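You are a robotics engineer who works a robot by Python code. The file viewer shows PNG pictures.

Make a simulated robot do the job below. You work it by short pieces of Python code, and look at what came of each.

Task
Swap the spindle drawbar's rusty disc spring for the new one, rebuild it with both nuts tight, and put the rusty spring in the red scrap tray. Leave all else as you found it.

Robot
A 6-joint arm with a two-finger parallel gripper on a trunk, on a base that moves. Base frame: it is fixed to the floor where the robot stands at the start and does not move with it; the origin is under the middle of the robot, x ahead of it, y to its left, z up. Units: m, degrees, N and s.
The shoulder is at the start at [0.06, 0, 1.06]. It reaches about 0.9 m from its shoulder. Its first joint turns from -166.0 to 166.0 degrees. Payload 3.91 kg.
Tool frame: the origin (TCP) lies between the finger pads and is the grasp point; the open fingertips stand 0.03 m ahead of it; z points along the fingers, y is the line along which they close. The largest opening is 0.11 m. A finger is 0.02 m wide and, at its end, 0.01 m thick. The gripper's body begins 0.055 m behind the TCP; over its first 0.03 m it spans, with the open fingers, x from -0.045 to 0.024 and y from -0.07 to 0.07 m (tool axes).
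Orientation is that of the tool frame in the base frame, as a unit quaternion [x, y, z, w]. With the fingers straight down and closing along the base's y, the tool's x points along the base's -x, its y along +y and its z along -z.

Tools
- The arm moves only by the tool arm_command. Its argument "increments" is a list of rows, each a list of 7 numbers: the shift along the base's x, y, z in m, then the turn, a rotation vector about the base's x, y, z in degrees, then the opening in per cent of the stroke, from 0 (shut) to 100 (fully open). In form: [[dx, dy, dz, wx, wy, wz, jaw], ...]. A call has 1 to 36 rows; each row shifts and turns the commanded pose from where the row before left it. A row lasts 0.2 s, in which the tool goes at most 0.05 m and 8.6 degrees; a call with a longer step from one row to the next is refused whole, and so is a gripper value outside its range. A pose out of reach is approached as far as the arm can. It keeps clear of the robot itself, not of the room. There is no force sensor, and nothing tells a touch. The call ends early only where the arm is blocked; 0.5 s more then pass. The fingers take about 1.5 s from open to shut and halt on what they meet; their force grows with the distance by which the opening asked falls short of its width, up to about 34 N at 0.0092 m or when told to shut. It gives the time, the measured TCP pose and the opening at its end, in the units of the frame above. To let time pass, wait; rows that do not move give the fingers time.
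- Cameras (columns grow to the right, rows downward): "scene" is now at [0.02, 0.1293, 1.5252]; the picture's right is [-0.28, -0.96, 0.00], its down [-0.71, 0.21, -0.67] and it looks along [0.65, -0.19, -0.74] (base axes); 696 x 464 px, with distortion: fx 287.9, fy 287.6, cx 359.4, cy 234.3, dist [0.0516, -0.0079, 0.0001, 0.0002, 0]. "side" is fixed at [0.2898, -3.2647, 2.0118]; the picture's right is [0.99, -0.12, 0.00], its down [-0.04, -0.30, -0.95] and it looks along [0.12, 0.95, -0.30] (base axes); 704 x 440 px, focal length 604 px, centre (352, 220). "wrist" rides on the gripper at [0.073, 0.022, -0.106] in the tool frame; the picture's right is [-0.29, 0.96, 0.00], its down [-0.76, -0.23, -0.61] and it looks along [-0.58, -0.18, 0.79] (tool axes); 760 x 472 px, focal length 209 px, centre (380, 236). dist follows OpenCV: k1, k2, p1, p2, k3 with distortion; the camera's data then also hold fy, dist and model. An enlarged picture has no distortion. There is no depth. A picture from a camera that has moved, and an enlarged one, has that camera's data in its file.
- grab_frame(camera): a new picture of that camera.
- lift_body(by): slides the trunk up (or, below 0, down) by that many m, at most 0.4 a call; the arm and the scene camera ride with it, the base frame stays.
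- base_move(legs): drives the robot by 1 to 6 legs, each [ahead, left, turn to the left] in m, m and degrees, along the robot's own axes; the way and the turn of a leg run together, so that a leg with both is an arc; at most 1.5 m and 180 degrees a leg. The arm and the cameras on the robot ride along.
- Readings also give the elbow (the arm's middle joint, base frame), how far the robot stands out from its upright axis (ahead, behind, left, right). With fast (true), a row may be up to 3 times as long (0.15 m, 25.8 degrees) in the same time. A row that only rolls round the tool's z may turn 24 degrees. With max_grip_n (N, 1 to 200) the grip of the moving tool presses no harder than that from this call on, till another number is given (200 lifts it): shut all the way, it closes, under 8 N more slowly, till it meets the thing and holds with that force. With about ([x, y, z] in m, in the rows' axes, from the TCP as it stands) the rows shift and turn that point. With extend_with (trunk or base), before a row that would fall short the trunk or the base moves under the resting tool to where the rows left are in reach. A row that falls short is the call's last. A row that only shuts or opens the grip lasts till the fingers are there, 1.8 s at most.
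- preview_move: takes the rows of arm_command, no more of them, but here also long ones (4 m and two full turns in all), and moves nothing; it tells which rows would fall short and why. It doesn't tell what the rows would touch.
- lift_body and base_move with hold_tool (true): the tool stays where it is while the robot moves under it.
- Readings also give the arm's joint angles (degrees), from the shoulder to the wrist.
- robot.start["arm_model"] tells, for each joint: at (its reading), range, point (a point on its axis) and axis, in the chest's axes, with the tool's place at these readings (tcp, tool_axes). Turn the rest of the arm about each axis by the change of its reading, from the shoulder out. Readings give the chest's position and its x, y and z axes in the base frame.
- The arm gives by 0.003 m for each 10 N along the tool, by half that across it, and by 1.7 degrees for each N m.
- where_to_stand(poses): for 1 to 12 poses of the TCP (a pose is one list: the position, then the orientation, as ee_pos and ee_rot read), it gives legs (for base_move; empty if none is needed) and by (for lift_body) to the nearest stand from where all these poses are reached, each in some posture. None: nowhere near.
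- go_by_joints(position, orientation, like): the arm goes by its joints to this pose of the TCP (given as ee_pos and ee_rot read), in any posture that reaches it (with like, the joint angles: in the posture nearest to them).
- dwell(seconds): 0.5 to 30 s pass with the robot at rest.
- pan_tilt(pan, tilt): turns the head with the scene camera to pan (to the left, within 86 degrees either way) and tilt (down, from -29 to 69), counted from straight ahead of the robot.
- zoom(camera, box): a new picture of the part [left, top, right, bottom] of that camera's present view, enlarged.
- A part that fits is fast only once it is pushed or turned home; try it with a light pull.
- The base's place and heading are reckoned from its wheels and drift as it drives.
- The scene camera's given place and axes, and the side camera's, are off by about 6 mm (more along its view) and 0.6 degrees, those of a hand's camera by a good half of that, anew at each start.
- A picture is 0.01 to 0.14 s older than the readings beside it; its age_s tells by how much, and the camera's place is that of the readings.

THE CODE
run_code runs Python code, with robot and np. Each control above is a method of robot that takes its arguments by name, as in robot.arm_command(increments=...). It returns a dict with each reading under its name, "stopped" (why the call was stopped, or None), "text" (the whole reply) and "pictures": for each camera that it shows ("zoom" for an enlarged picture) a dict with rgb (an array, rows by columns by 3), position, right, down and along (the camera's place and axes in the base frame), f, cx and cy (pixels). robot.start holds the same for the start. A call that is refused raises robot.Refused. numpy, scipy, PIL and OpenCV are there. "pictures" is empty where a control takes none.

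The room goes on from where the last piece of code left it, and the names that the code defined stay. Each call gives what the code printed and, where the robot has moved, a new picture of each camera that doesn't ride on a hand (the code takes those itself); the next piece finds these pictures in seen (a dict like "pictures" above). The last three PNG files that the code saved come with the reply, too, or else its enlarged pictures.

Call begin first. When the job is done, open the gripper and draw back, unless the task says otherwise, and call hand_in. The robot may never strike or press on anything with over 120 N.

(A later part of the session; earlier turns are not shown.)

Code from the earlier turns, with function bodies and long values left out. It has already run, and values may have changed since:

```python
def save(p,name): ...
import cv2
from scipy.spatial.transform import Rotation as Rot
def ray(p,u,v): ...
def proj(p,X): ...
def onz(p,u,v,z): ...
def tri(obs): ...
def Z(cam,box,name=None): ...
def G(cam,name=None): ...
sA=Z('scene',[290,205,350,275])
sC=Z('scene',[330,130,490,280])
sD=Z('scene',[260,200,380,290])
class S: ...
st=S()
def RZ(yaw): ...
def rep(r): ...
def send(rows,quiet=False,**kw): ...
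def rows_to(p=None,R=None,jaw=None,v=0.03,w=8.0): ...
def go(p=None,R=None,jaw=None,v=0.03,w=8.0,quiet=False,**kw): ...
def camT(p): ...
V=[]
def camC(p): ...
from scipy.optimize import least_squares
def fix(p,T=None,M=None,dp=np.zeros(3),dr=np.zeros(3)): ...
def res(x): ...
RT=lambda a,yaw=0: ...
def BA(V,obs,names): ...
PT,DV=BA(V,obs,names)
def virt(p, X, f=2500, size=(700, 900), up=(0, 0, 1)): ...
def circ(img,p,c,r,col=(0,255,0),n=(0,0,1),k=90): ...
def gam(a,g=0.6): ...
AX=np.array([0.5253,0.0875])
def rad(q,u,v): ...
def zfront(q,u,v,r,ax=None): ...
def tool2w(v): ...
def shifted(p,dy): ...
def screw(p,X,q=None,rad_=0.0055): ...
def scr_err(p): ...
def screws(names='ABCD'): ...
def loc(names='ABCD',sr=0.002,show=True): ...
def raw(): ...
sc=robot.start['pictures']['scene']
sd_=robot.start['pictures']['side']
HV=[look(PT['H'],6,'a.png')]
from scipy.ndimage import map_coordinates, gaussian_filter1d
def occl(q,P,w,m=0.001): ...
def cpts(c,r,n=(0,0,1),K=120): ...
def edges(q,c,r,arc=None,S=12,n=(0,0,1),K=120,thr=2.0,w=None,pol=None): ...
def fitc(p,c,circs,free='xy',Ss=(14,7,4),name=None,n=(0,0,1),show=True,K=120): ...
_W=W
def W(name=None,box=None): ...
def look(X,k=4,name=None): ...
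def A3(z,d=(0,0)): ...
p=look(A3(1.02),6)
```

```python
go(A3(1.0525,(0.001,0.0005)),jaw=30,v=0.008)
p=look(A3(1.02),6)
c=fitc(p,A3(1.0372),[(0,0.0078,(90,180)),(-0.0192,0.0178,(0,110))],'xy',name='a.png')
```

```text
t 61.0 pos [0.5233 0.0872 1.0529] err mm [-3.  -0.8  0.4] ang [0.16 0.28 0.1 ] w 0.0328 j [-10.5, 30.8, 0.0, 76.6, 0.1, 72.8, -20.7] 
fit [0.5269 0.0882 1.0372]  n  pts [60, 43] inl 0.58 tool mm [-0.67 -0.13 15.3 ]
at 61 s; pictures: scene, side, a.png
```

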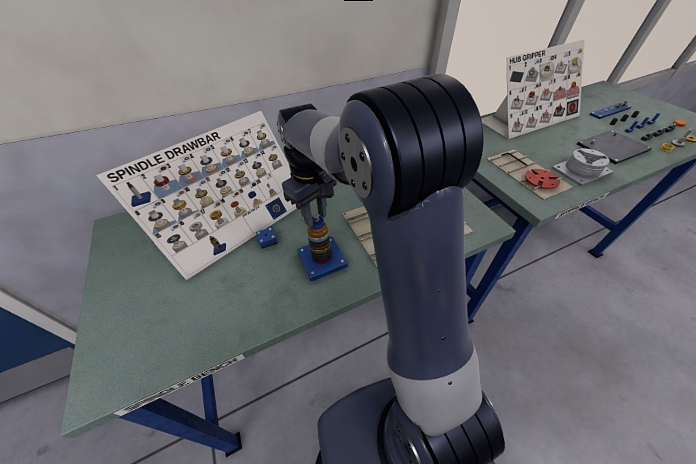

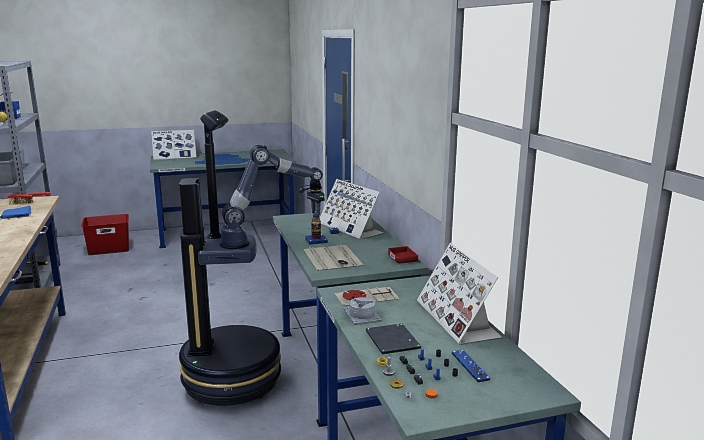

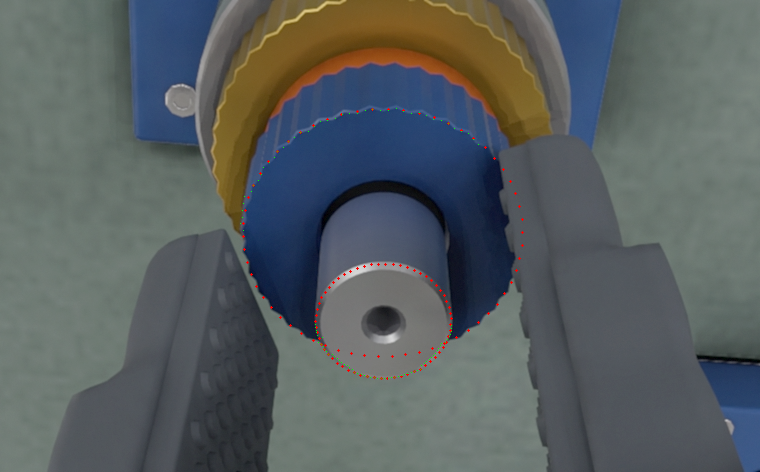

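```python
go(st.p+[0.0004,0.0002,0],quiet=True)
go(jaw=0)
p1=look(A3(1.02),6,'a.png'); fitc(p1,A3(1.0372),[(0,0.0078,(120,180)),(0,0.0078,(0,60))],'xy')
go(st.p+[0,0,0.004],v=0.002)
p2=look(A3(1.02),6,'b.png'); fitc(p2,A3(1.0412),[(0,0.0078,(120,180)),(0,0.0078,(0,60))],'xy'); fitc(p2,A3(1.018),[(0,0.0178,(0,70))],'xy')
```

```text
t 62.1 pos [0.525  0.0867 1.0542] err mm [-1.7 -1.5  1.7] ang [0.16 0.28 0.1 ] w 0.0149 j [-10.4, 30.9, 0.0, 76.4, 0.1, 72.9, -20.7] 
fit [0.5264 0.088  1.0372]  n  pts [23, 27] inl 0.96 tool mm [ 0.34 -0.05 15.3 ]
t 62.9 pos [0.5255 0.0876 1.0553] err mm [-1.2 -0.6 -1.2] ang [-0.01  0.47  0.1 ] w 0.0149 j [-10.4, 30.9, 0.0, 76.2, 0.2, 73.4, -20.8] 
fit [0.5264 0.088  1.0412]  n  pts [23, 27] inl 1.00 tool mm [ 0.37  0.   15.3 ]
fit [0.5227 0.0874 1.018 ]  n  pts [43] inl 0.47 tool mm [ 3.82  1.33 38.5 ]
at 63 s; pictures: scene, side, a.png, b.png
```

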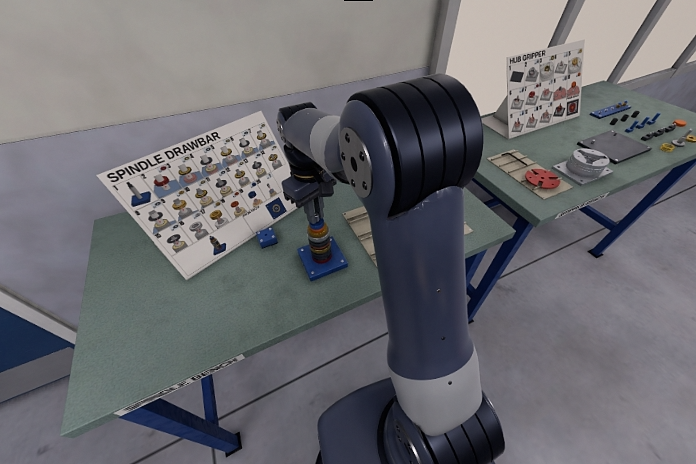

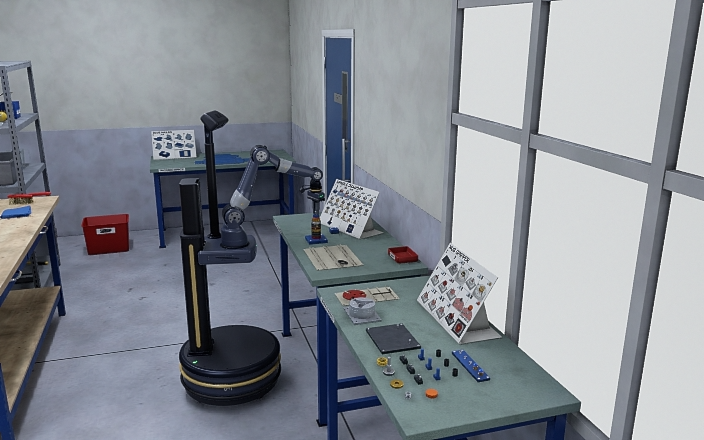

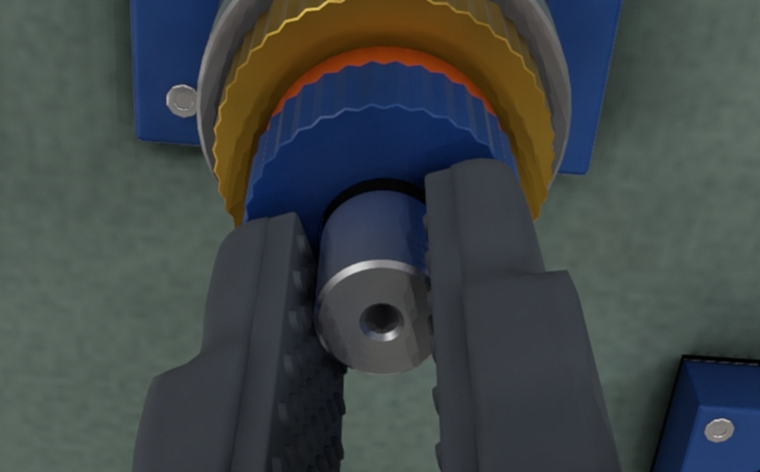

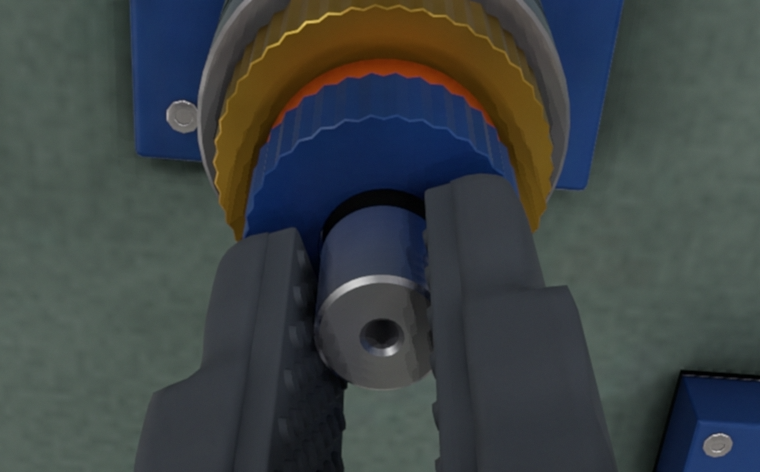

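```python
def lookT(v,k=6,name=None): return look(tool2w(v),k,name)
p1=lookT([0,0,0.035],6,'a.png')
go(st.p+[0,0,0.003],v=0.002)
p2=lookT([0,0,0.035],6,'b.png')
for p in (p1,p2):
    fitc(p,p['cmd_p']+[0,0,-0.0153],[(0,0.0078,(120,180)),(0,0.0078,(0,60))],'xy')
    fitc(p,[0.5264,0.088,1.0205],[(0,0.0178,(0,70))],'z',Ss=(14,7,4))
```

```text
t 63.6 pos [0.525  0.0878 1.0603] err mm [-1.7 -0.4  0.8] ang [-0.01  0.47  0.1 ] w 0.0149 j [-10.4, 30.6, 0.0, 75.7, 0.2, 74.1, -20.8] 
fit [0.5264 0.088  1.0412]  n  pts [23, 27] inl 1.00 tool mm [ 0.37 -0.   15.3 ]
fit [0.5264 0.088  1.0221]  n  pts [37] inl 0.41 tool mm [ 0.36 -0.02 34.4 ]
fit [0.5264 0.088  1.0442]  n  pts [23, 27] inl 0.98 tool mm [ 0.36 -0.   15.3 ]
fit [0.5264 0.088  1.0201]  n  pts [39] inl 0.49 tool mm [ 0.36 -0.02 39.38]
at 64 s; pictures: scene, side, a.png, b.png
```

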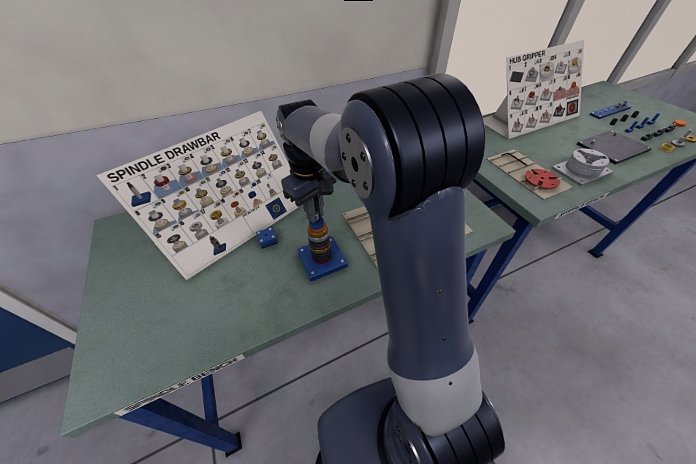

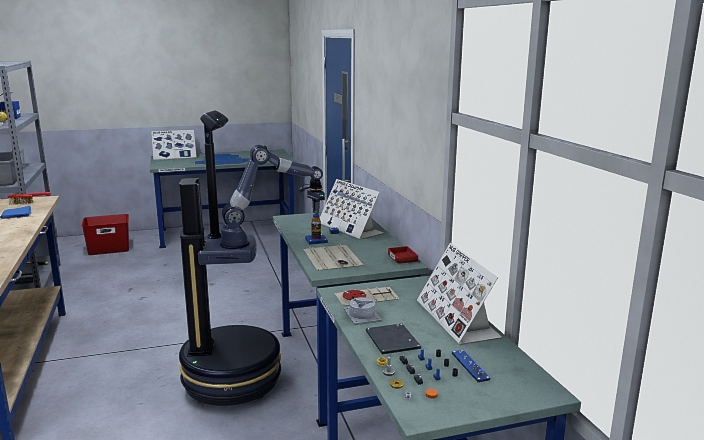

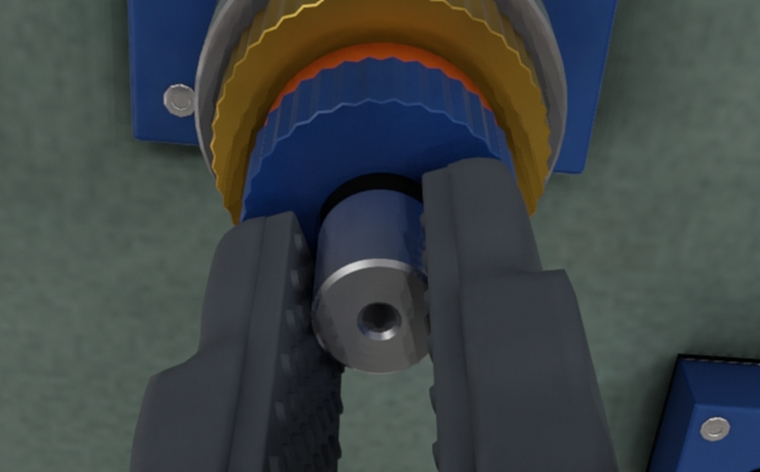

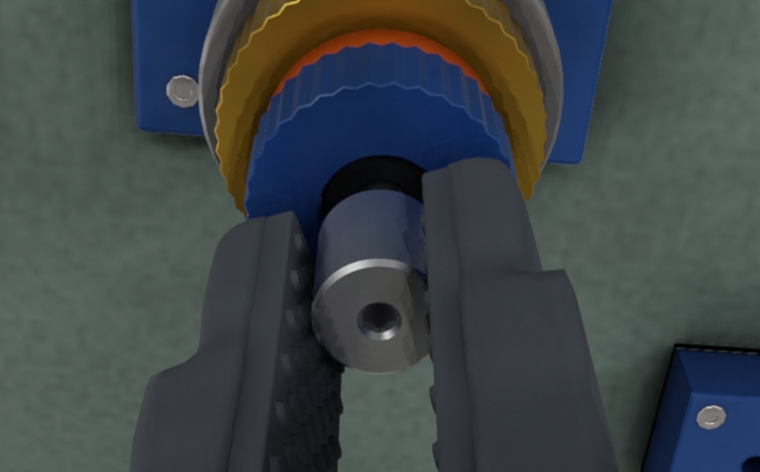

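```python
PIN_GRIP=dict(p=st.p-[0,0,0.007],R=st.R); print(PIN_GRIP)
go(st.p+[0,0,0.02],v=0.004,quiet=True); go(st.p+[0,0,0.02],v=0.008)
p=lookT([0,0,0.06],6,'a.png')
s1=Z('scene',[290,175,345,245],'b.png')
s2=Z('side',[290,190,345,235],'c.png')
```

```text
{'p': array([0.5267, 0.0882, 1.0525]), 'R': Rotation.from_matrix(array([[-0.8572, -0.515 ,  0.    ],
                            [-0.515 ,  0.8572,  0.    ],
                            [-0.    ,  0.    , -1.    ]]))}
t 66.1 pos [0.5263 0.087  1.1018] err mm [-0.4 -1.2  2.3] ang [-0.09  0.33 -0.04] w 0.0149 j [-10.5, 28.7, 0.0, 71.3, 0.1, 80.3, -20.7]
at 66 s; pictures: scene, side, a.png, b.png, c.png
```

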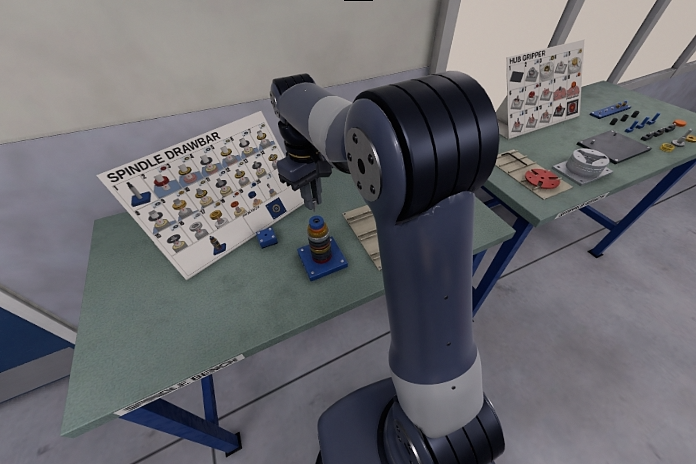

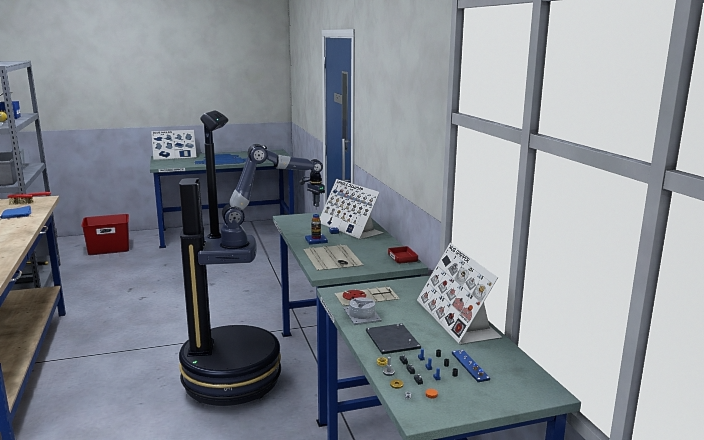

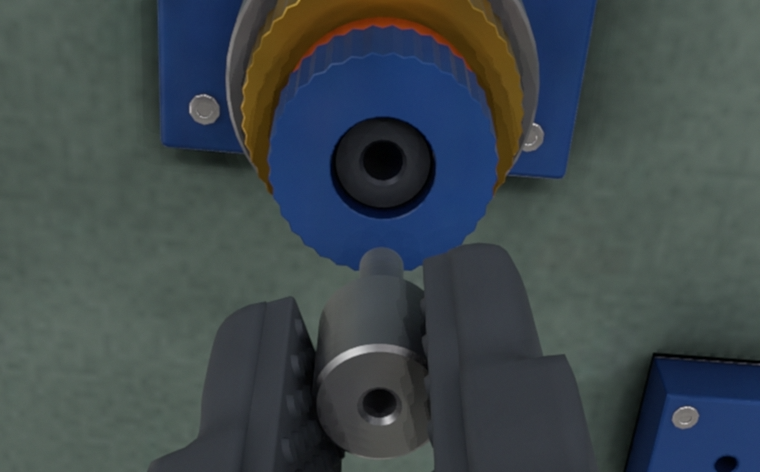

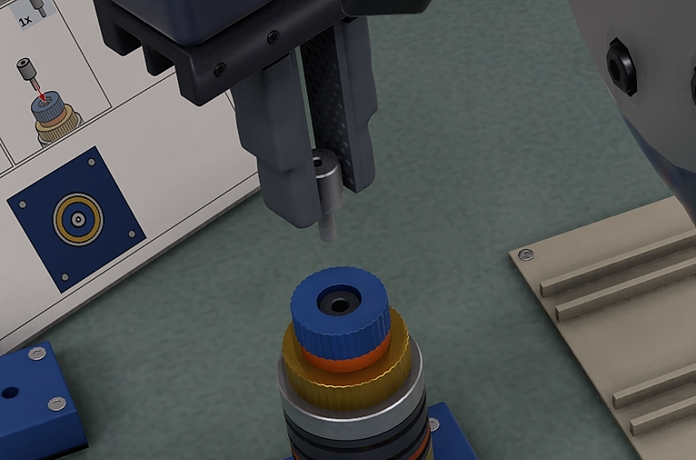

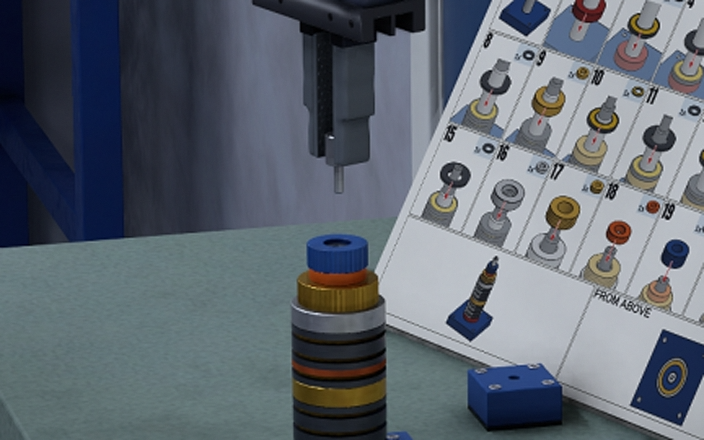

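```python
pinP=p
# stem tip in the tool frame
c=fitc(p,tool2w([0.00036,0,0.052]),[(0,0.003,(0,80))],'z',Ss=(8,5,3))
c=fitc(p,c,[(0,0.003,(0,80))],'xyr',Ss=(4,3))
c=fitc(p,tool2w([0.00036,0,0.033]),[(0,0.0078,(25,60))],'z',Ss=(8,5,3))
fitc(p,A3(1.018),[(0,0.0178,(0,160))],'xyr'); fitc(p,A3(1.018,(0.001,0.001)),[(0,0.0083,(0,180))],'xyr')
H=np.array([0.642,0.2285,0.888])
go([0.60,0.19,1.09],quiet=True); go([H[0]-0.02,H[1]-0.012,1.02]); HV.append(look(H,6,'a.png'))
go([H[0],H[1],0.975],v=0.015); HV.append(look(H,6,'b.png'))
s1=Z('scene',[240,200,300,260],'c.png')
```

```text
fit [0.5264 0.088  1.0499]  n  pts [53] inl 0.58 tool mm [ 0.36 -0.   49.59]
fit [0.5264 0.0882 1.0499] dr 0.05 n  pts [53] inl 1.00 tool mm [ 0.26  0.22 49.59]
fit [0.5264 0.088  1.0677]  n  pts [4] inl 1.00 tool mm [ 0.36 -0.   31.76]
fit [0.5253 0.0883 1.018 ] dr 0.06 n  pts [93] inl 0.73 tool mm [ 1.17  0.82 81.5 ]
fit [0.5253 0.0883 1.018 ] dr -0.05 n  pts [120] inl 1.00 tool mm [ 1.18  0.81 81.5 ]
t 68.7 pos [0.6228 0.216  1.0204] err mm [ 0.8 -0.5  0.4] ang [-0.09  0.33 -0.04] w 0.0149 j [-20.9, 53.1, 0.0, 44.9, 0.1, 82.2, -10.2] 
t 69.9 pos [0.6408 0.2277 0.975 ] err mm [-1.2 -0.8 -0. ] ang [-0.09  0.33 -0.04] w 0.0149 j [-21.4, 59.4, 0.0, 40.9, 0.1, 79.9, -9.8]
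at 70 s; pictures: scene, side, a.png, b.png, c.png
```

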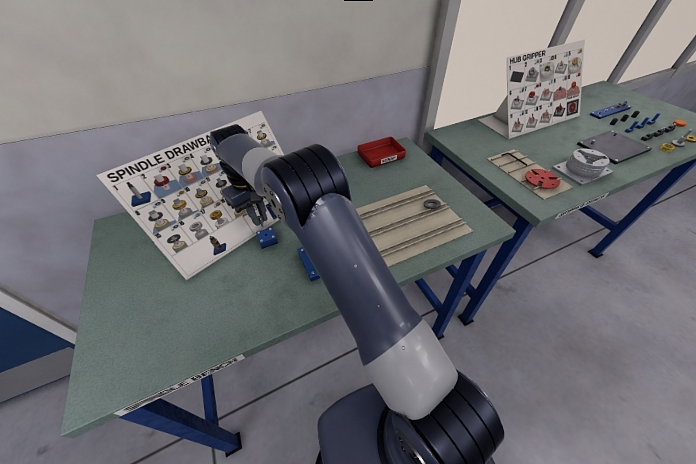

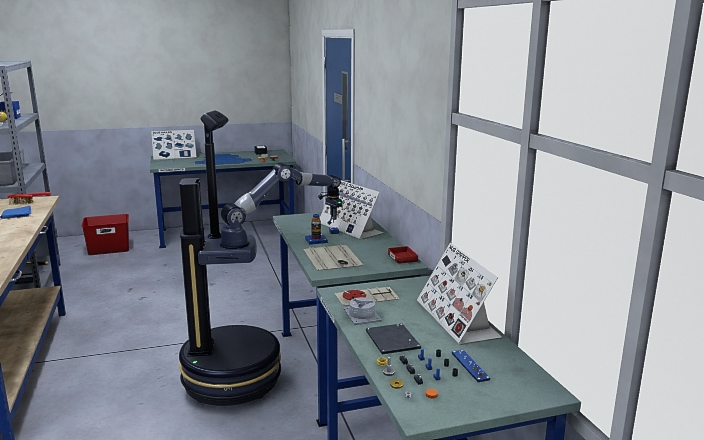

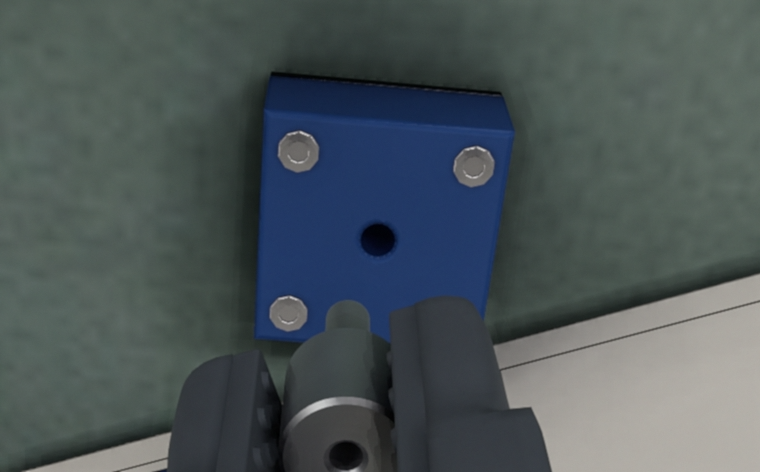

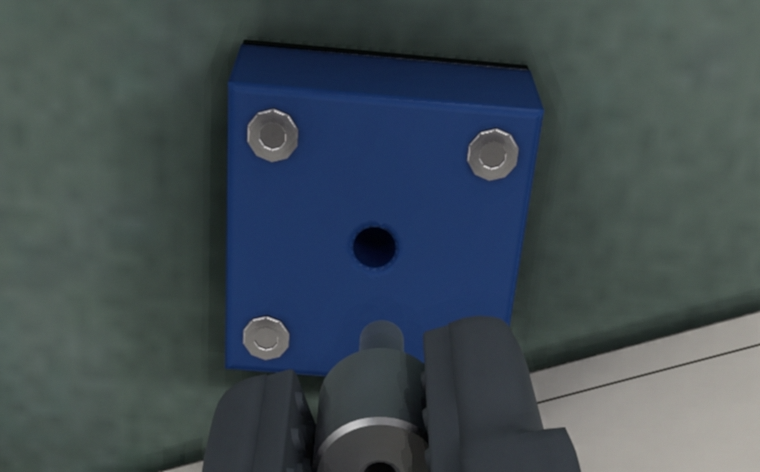

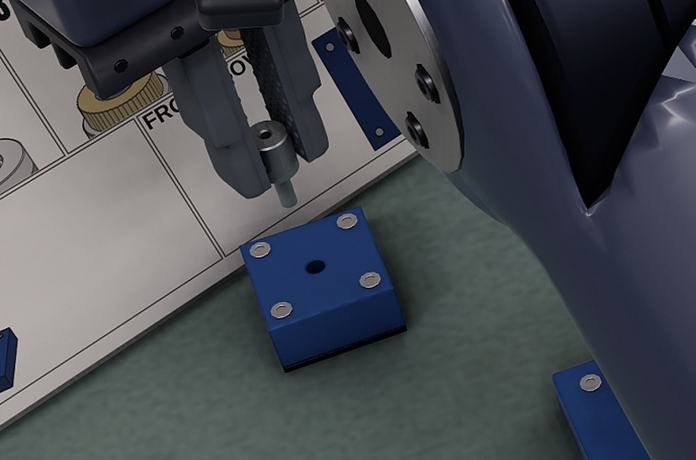

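```python
hs=[[(300,232),(421,177),(345,336),(381,257)],[(298,151),(474,167),(288,314),(378,239)],[(273,136),(492,154),(266,338),(374,246.5)]]
for z in (0.884,0.888,0.892):
    for p,h in zip(HV,hs):
        X=[onz(fix(p),*uv,z) for uv in h]; print(z,np.round([np.linalg.norm(X[0]-X[1]),np.linalg.norm(X[0]-X[2]),np.linalg.norm(X[1]-X[2])],5),X[3])
print(tri([(fix(HV[2]),374,246.5),(fix(HV[1]),378,239),(fix(HV[0]),381,257),(fix(V[6]),604,226),(fix(V[7]),587,151)]))
go([H[0],H[1],0.947],v=0.01); p=look(H,6,'a.png'); HV.append(p)
c=fitc(p,H,[(0,0.0033,(0,120))],'xyr',name='b.png')
s1=Z('scene',[245,210,295,255],'c.png')
```

```text
0.884 [0.034  0.034  0.0482] [0.6448 0.2293 0.884 ]
0.884 [0.0346 0.0348 0.0489] [0.6443 0.2288 0.884 ]
0.884 [0.0344 0.0345 0.0489] [0.6455 0.2284 0.884 ]
0.888 [0.0336 0.0335 0.0476] [0.643  0.2291 0.888 ]
0.888 [0.034  0.0342 0.0481] [0.6427 0.2283 0.888 ]
0.888 [0.0337 0.0338 0.0479] [0.6439 0.228  0.888 ]
0.892 [0.0332 0.0331 0.047 ] [0.6411 0.2288 0.892 ]
0.892 [0.0335 0.0336 0.0473] [0.641  0.2278 0.892 ]
0.892 [0.033  0.0331 0.0469] [0.6423 0.2276 0.892 ]
(array([0.644 , 0.2287, 0.8857]), [0.001, 0.0004, 0.0005, 0.0014, 0.0014])
t 70.9 pos [0.6411 0.2293 0.9479] err mm [-0.9  0.8  0.9] ang [-0.09  0.33 -0.04] w 0.0149 j [-21.3, 61.0, 0.0, 42.6, 0.1, 76.6, -9.8] 
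fit [0.6432 0.2283 0.888 ] dr 0.10 n  pts [80] inl 0.94 tool mm [-0.94 -0.82 59.  ]
at 71 s; pictures: scene, side, a.png, b.png, c.png
```

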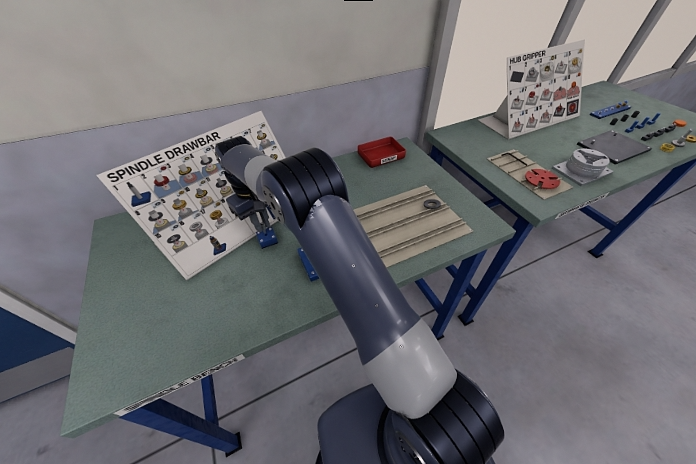

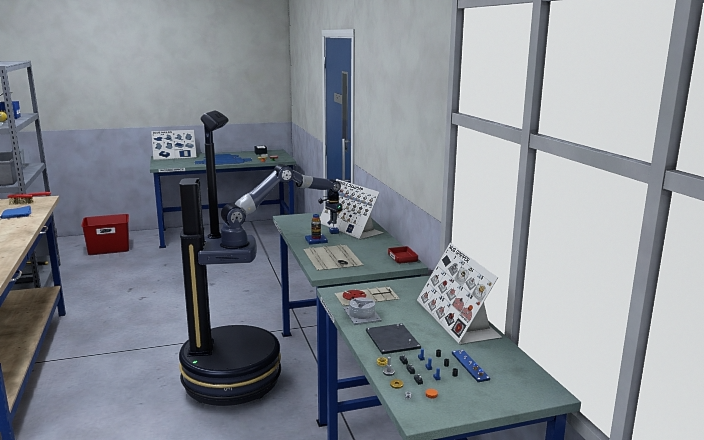

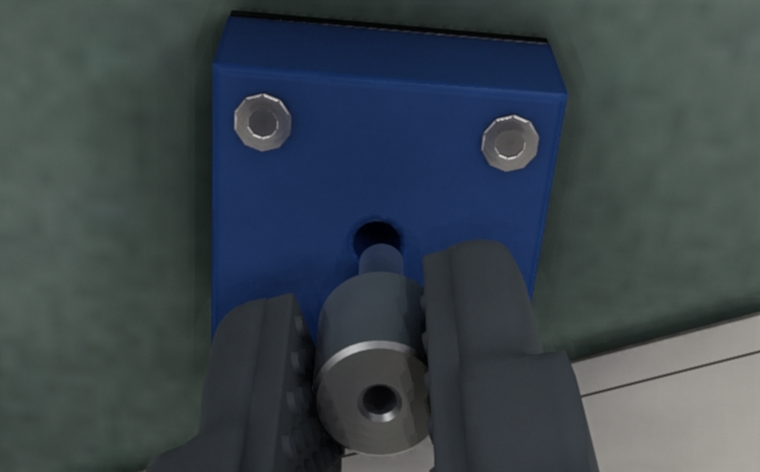

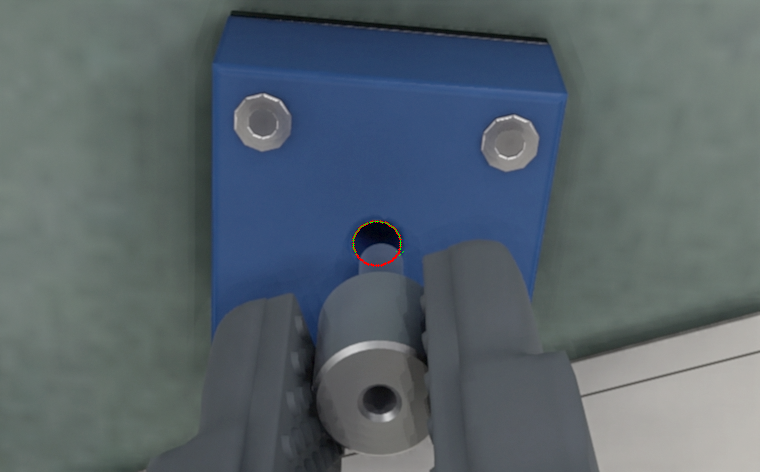

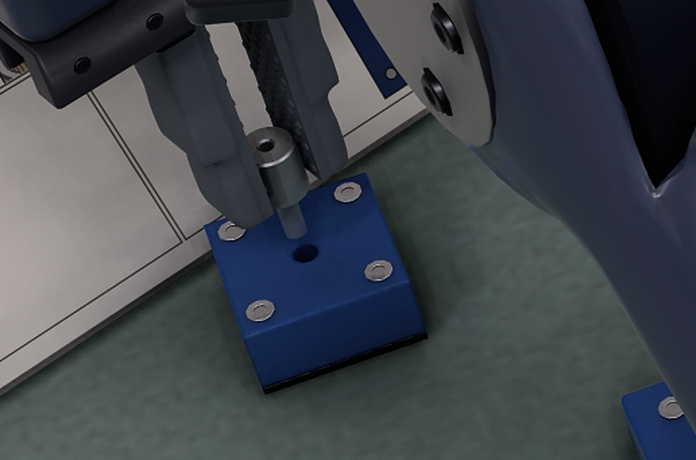

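```python
from scipy.optimize import brentq
def holder(p,name=None):
    q=fix(p); X1=np.array([0.6175,0.2252,0.888]); 
    cs=[screw(p,onz(fix(HV[3]),*uv,0.888),q,0.004) for uv in [(262,122),(511,143)]]
    z=brentq(lambda z: np.linalg.norm(onz(q,*cs[0],z)-onz(q,*cs[1],z))-0.034,0.87,0.9)
    print(cs,z)
    c=fitc(p,[0.6435,0.2284,z-0.0004],[(0,0.0034,(0,100))],'xy',name=name,Ss=(8,4,3)); return c
c=holder(p)
TIP=np.array([0.00028,0.0002,0.0497])
d=c-tool2w(TIP); print(d)
go(st.p+d+[0,0,0.003],v=0.004); p=look(H,6,'a.png'); c=holder(p,'b.png'); print(c-tool2w(TIP))
s1=Z('scene',[245,210,295,255],'c.png')
```

```text
[array([261.871 , 121.7057]), array([509.7201, 142.5359])] 0.8863634909488198
fit [0.6441 0.2285 0.886 ]  n  pts [66] inl 1.00 tool mm [-1.82 -1.09 61.04]
[ 0.0025 -0.     -0.0113]
t 71.7 pos [0.6449 0.228  0.9392] err mm [ 0.4 -0.5  0.5] ang [-0.09  0.33 -0.04] w 0.0149 j [-21.3, 62.2, 0.0, 41.8, 0.1, 76.2, -9.9] 
[array([252.8025, 108.6818]), array([514.3681, 130.8739])] 0.8867153549711327
fit [0.643  0.2279 0.8863]  n  pts [66] inl 0.77 tool mm [ 1.6   0.25 52.35]
[-0.0012 -0.0006 -0.0026]
at 72 s; pictures: scene, side, a.png, b.png, c.png
```

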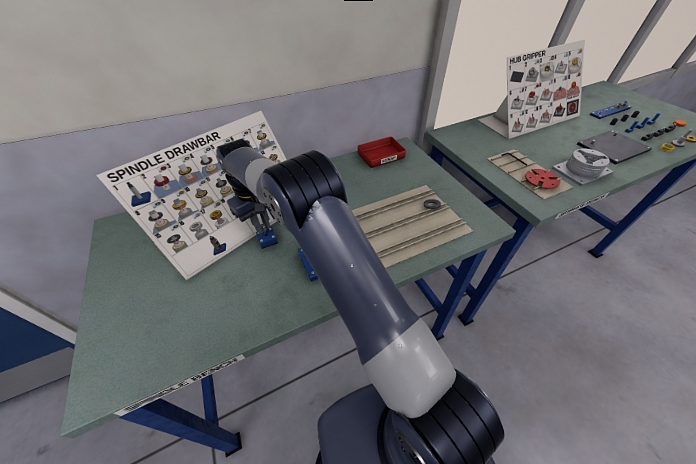

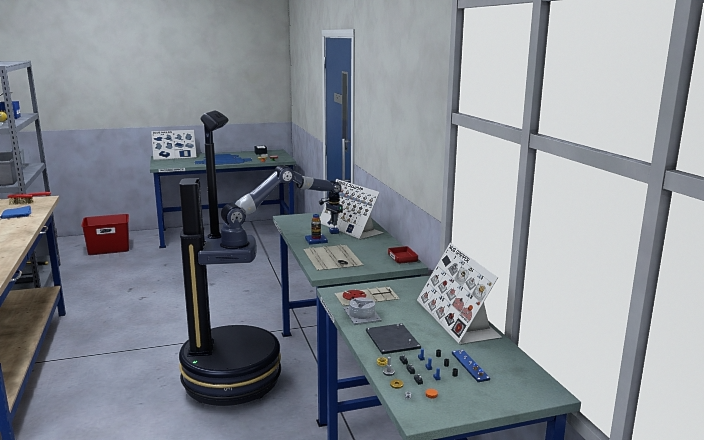

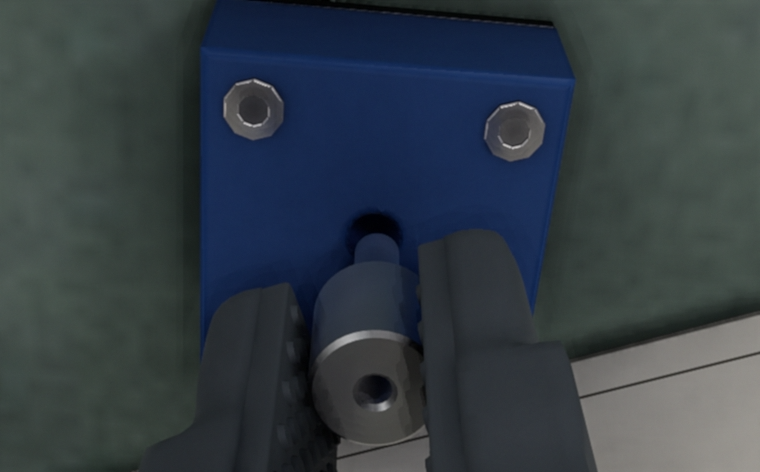

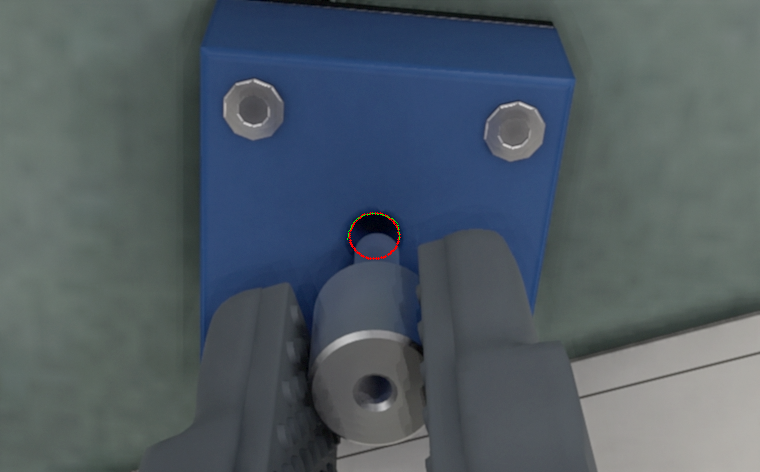

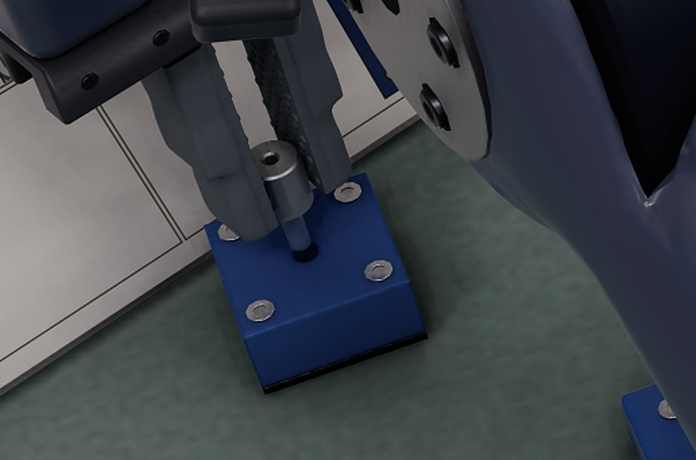

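```python
for i in range(4):
    d=c-tool2w(TIP); 
    if np.linalg.norm(d[:2])<0.0004: break
    go(st.p+[0.7*d[0],0.7*d[1],0],v=0.004); p=look(H,6,'a.png'); c=holder(p); print(c-tool2w(TIP))
go(st.p+[0,0,-0.006],v=0.001); p=look(H,6,'b.png'); 
cs=[screw(p,onz(fix(HV[3]),*uv,0.888),None,0.004) for uv in [(262,122),(511,143)]]
print(brentq(lambda z: np.linalg.norm(onz(fix(p),*cs[0],z)-onz(fix(p),*cs[1],z))-0.034,0.87,0.9))
s1=Z('scene',[245,210,295,255],'c.png')
```

```text
t 72.2 pos [0.6426 0.2278 0.9396] err mm [-1.1 -0.2  0.9] ang [-0.09  0.33 -0.04] w 0.0149 j [-21.3, 61.8, 0.0, 42.6, 0.1, 75.8, -9.9] 
[array([251.5499, 118.1482]), array([511.0398, 139.9289])] 0.8866500080727443
fit [0.645  0.2286 0.8862]  n  pts [57] inl 0.77 tool mm [-1.42 -0.18 52.41]
[ 0.0017  0.0005 -0.0027]
t 72.7 pos [0.6452 0.2292 0.9388] err mm [0.4 0.8 0.1] ang [-0.09  0.33 -0.04] w 0.0149 j [-21.3, 62.3, 0.0, 41.6, 0.1, 76.3, -9.9] 
[array([248.7349, 107.7416]), array([510.7763, 129.9543])] 0.8867175869295726
fit [0.643  0.2274 0.8863]  n  pts [66] inl 0.83 tool mm [ 2.07  0.04 52.35]
[-0.0015 -0.0011 -0.0026]
t 73.4 pos [0.6438 0.2272 0.9408] err mm [ 0.  -0.5  2.1] ang [-0.09  0.33 -0.04] w 0.0149 j [-21.2, 62.0, 0.0, 42.2, 0.1, 76.0, -9.9] 
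[array([253.1078, 110.5494]), array([513.3292, 132.4443])] 0.8864860459043963
fit [0.6432 0.2278 0.8861]  n  pts [65] inl 0.86 tool mm [ 0.46  0.46 52.58]
[-0.0003  0.0001 -0.0029]
t 74.9 pos [0.6427 0.2278 0.9332] err mm [-1.1  0.1  0.5] ang [0.11 0.03 0.1 ] w 0.0149 j [-21.2, 62.2, 0.0, 43.0, 0.1, 74.8, -10.0] 
0.8869862084530056
at 75 s; pictures: scene, side, a.png, b.png, c.png
```

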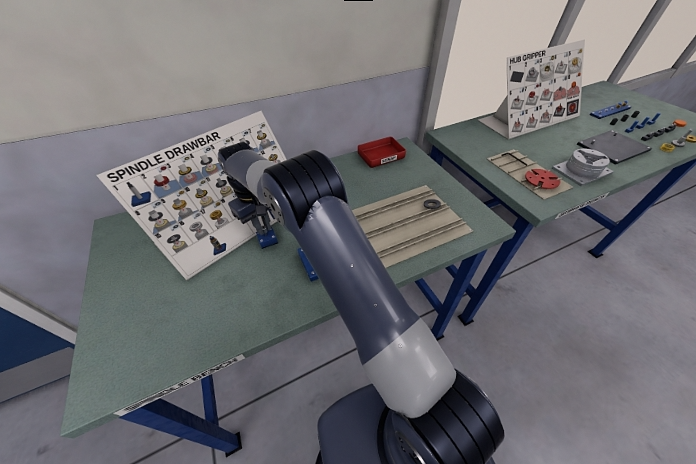

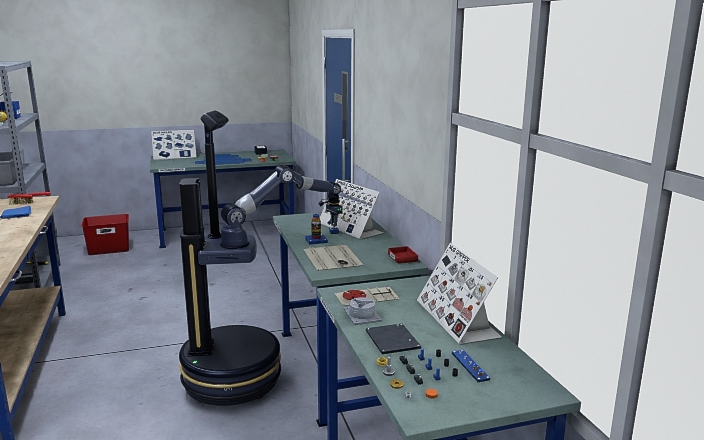

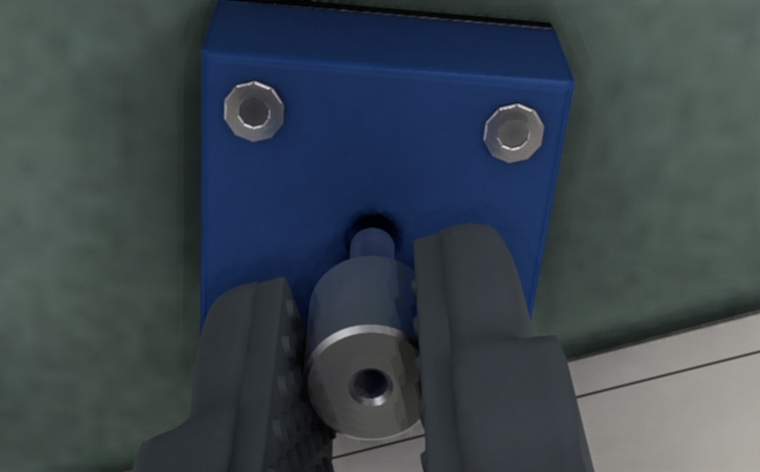

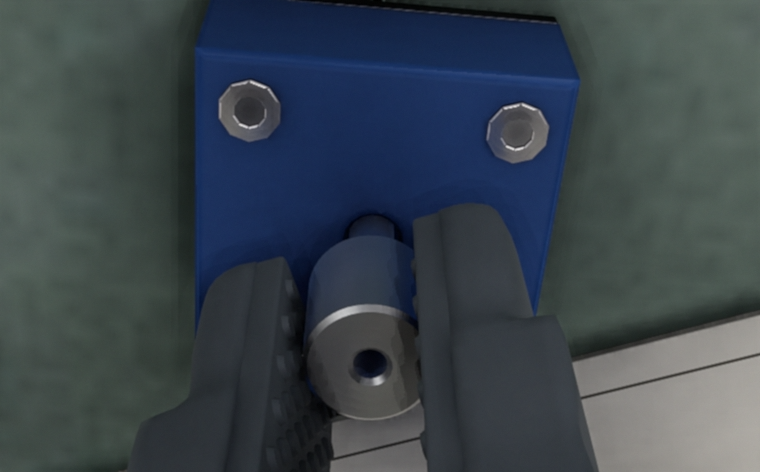

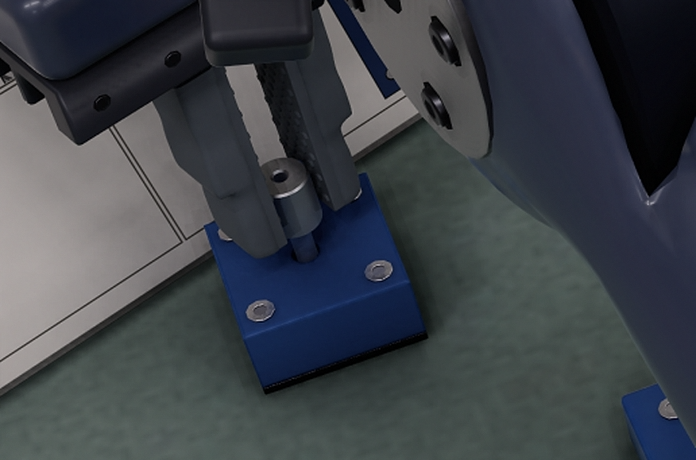

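```python
def hz(name=None):
    p=look(H,6,name)
    cs=[screw(p,onz(fix(HV[3]),*uv,0.888),None,0.004) for uv in [(262,122),(511,143)]]
    z=brentq(lambda z: np.linalg.norm(onz(fix(p),*cs[0],z)-onz(fix(p),*cs[1],z))-0.034,0.86,0.9); print('holder z seen %.4f'%z); return z
for dz in (0.005,0.004,0.003):
    go(st.p+[0,0,-dz],v=0.001); z=hz('a.png')
    if z<0.8850: break
s1=Z('scene',[245,210,295,255],'c.png')
```

```text
t 76.2 pos [0.6434 0.2264 0.9302] err mm [-0.4 -1.3  2.5] ang [0.22 0.06 0.1 ] w 0.0149 j [-21.2, 62.4, 0.0, 43.2, 0.2, 74.3, -10.0] 
holder z seen 0.8859
t 77.2 pos [0.6425 0.2274 0.9252] err mm [-1.3 -0.3  1.5] ang [0.11 0.03 0.1 ] w 0.0149 j [-21.2, 62.7, 0.0, 43.3, 0.2, 73.9, -10.0] 
holder z seen 0.8859
t 78.1 pos [0.6429 0.227  0.9222] err mm [-0.9 -0.7  1.5] ang [0.22 0.06 0.1 ] w 0.0149 j [-21.2, 62.9, 0.0, 43.4, 0.2, 73.6, -10.0] 
holder z seen 0.8858
at 78 s; pictures: scene, side, a.png, c.png
```

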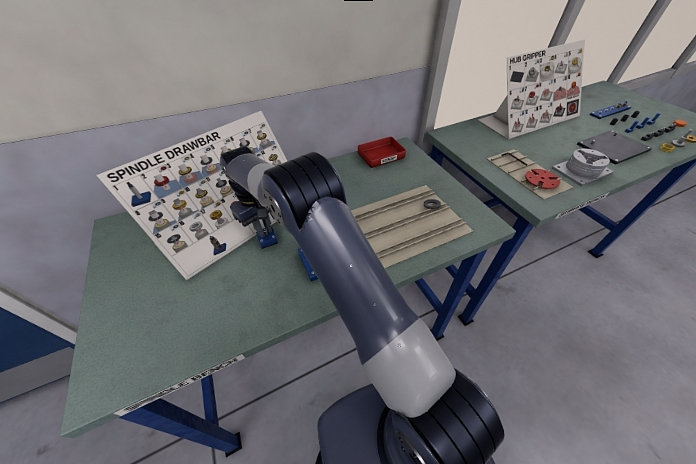

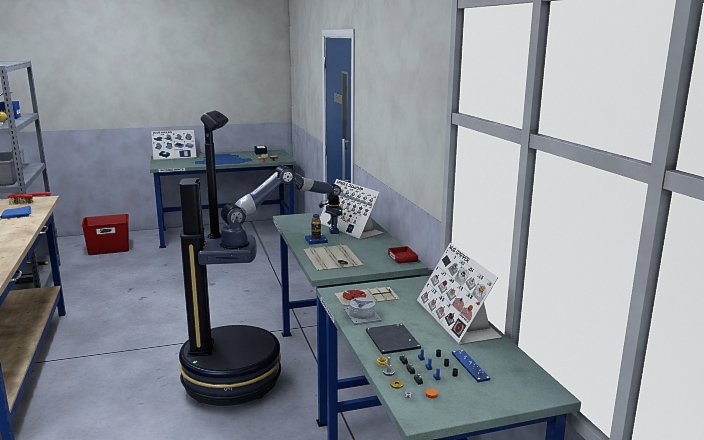

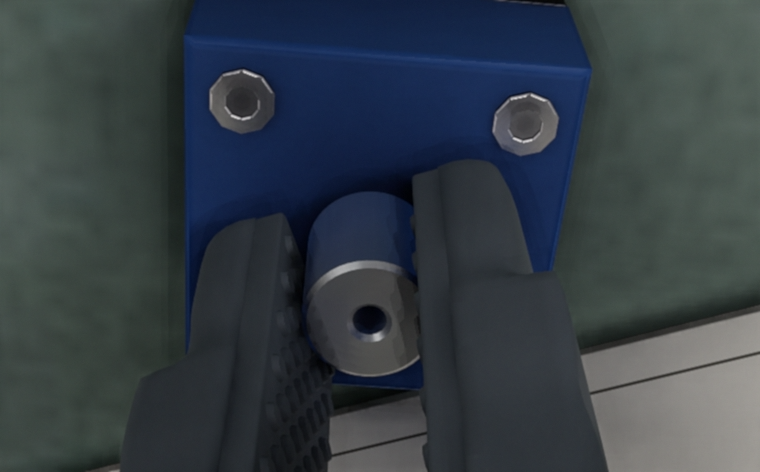

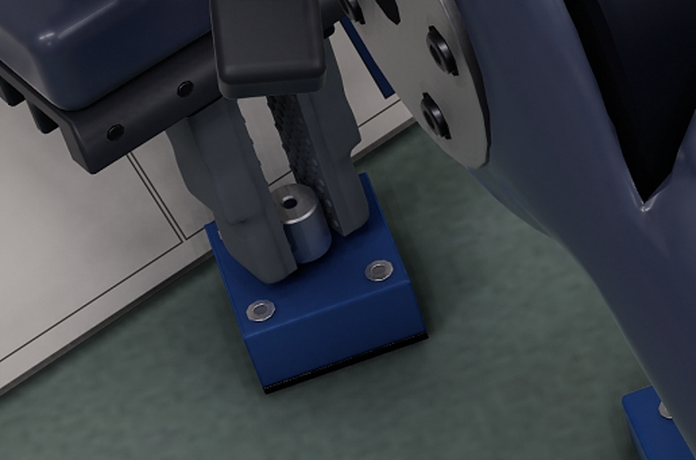

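```python
go(st.p+[0,0,-0.002],v=0.001); hz()
PIN_PARK=st.p.copy(); print(PIN_PARK)
go(jaw=30); go(st.p+[0,0,0.04],v=0.01,quiet=True); p=look(H,6,'a.png')
go([0.62,0.21,1.09],quiet=True)
AX=np.array([0.5258,0.0878])
go(A3(1.09),RZ(0),jaw=50)
SB=[295,205,343,245]
sN0=Z('scene',SB,'b.png')
go(A3(1.075),RZ(-60),quiet=True); go(A3(1.0355),v=0.005)
p=look(A3(1.01),6); c=fitc(p,A3(1.018),[(0,0.01785,(0,180)),(0,0.00825,(0,180))],'xyz',name='c.png')
```

```text
t 78.7 pos [0.6431 0.2273 0.9192] err mm [-0.7 -0.4  0.5] ang [-0.12  0.44  0.1 ] w 0.0149 j [-21.2, 63.5, 0.0, 43.0, 0.1, 73.8, -10.0] 
holder z seen 0.8868
[0.6438 0.2277 0.9187]
t 79.5 pos [0.6437 0.2279 0.9195] err mm [-0.1  0.2  0.8] ang [-0.25  0.05  0.1 ] w 0.0329 j [-21.3, 63.2, 0.0, 43.6, -0.2, 73.2, -9.7] 
t 83.8 pos [0.5233 0.0862 1.0908] err mm [-2.5 -1.6  0.8] ang [ 0.11 -0.11  0.  ] w 0.0547 j [-10.4, 28.5, 0.0, 73.2, 0.2, 78.1, 10.4] 
t 87.8 pos [0.5246 0.0872 1.037 ] err mm [-1.2 -0.6  1.5] ang [-0.14  0.21  0.16] w 0.0547 j [-10.5, 31.9, 0.0, 78.0, 0.0, 70.4, 70.4] 
fit [0.5255 0.0874 1.0177]  n  pts [120, 120] inl 0.78 tool mm [-0.18 -0.46 17.81]
at 88 s; pictures: scene, side, a.png, b.png, c.png
```

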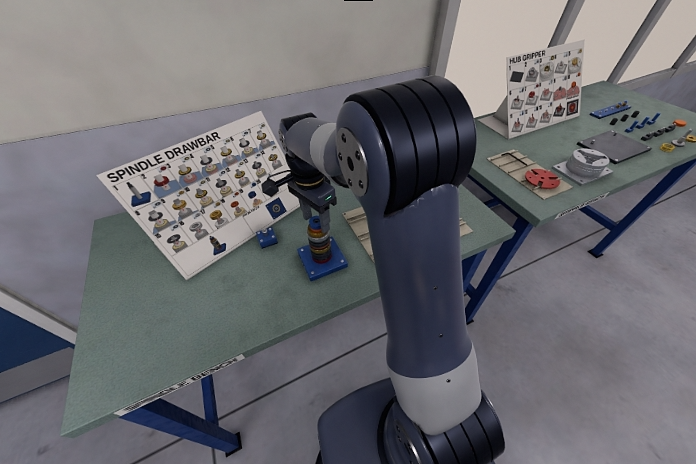

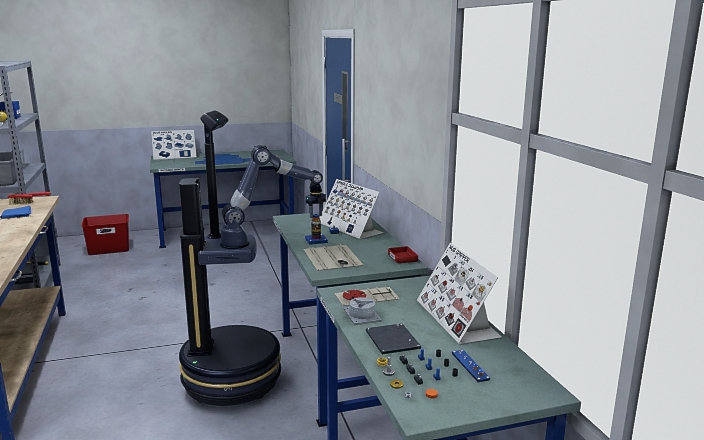

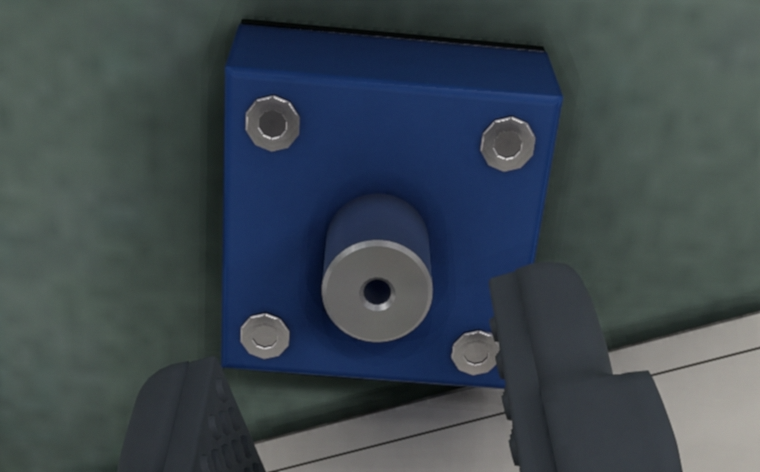

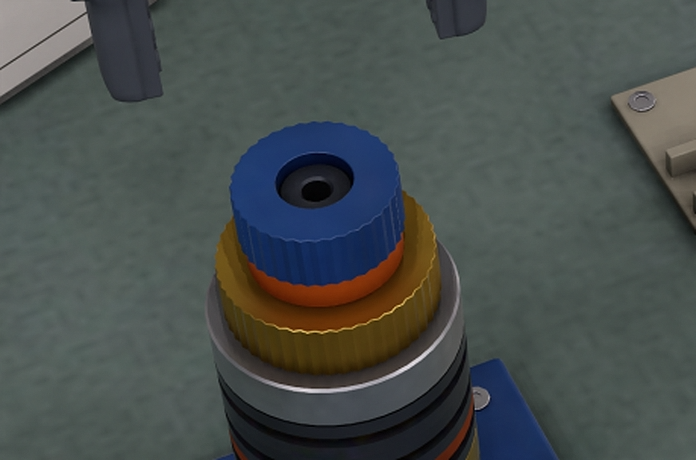

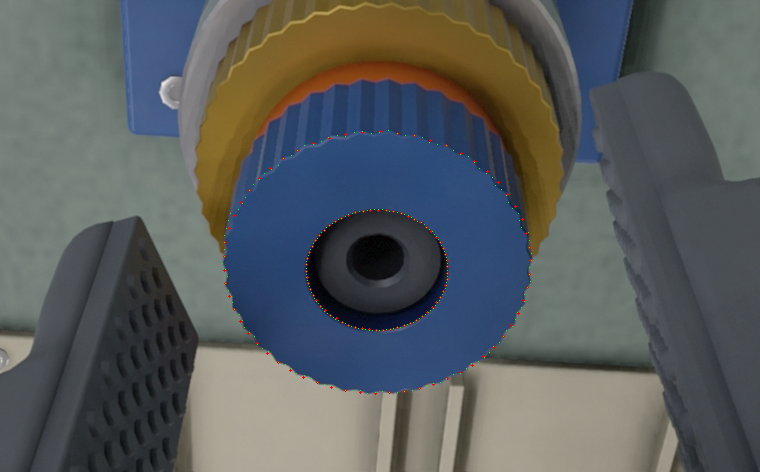

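```python
def yaw(): 
    x=st.R.apply([-1,0,0]); return np.degrees(np.arctan2(x[1],x[0]))
def turn(a,dz=0,w=8,**kw):
    n=max(1,int(np.ceil(abs(a)/w))); return send([[0,0,dz/n,0,0,a/n,st.jaw]]*n,**kw)
def nutstate(name=None):
    p=lookT([0,0,0.022],6,name)
    c=fitc(p,tool2w([0,0,0.0178]),[(0,0.01785,(0,180)),(0,0.00825,(0,180))],'xyz',show=False)
    s=fitc(p,c-[0,0,nutstate.d],[(0,0.0032,(0,180))],'z',show=False,Ss=(8,4,3)); nutstate.d=c[2]-s[2]
    print('nut tool',np.round(st.R.inv().apply(c-st.p)*1000,2),'shaft below top %.2f'%(1000*nutstate.d),'inl %.2f'%fitc.inl); return p
nutstate.d=0.003
go(A3(1.0355,(-0.0002,-0.0002)),quiet=True)
go(jaw=0); nutstate('a.png')
turn(15,w=3); nutstate('b.png')
turn(45,0.0003,w=5); nutstate('c.png')
```

```text
t 88.8 pos [0.5243 0.087  1.0368] err mm [-1.3 -0.6  1.3] ang [-0.26  0.02 -0.1 ] w 0.0350 j [-10.7, 31.7, 0.0, 78.2, -0.4, 70.1, 70.7] 
nut tool [-0.72 -0.16 18.78] shaft below top 3.38 inl 0.85
t 90.2 pos [0.5243 0.0869 1.0368] err mm [-1.3 -0.7  1.3] ang [-0.15 -0.06 -0.39] w 0.0350 j [-10.6, 31.6, 0.0, 78.3, -0.1, 70.1, 56.0] 
nut tool [-0.47 -0.09 18.41] shaft below top 3.43 inl 0.77
t 92.4 pos [0.5242 0.0868 1.0369] err mm [-1.4 -0.8  1.1] ang [-0.11 -0.   -0.23] w 0.0350 j [-10.5, 31.5, 0.0, 78.4, 0.0, 69.9, 10.8] 
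nut tool [-0.55 -0.12 18.56] shaft below top 3.60 inl 0.86
at 92 s; pictures: scene, side, a.png, b.png, c.png
```

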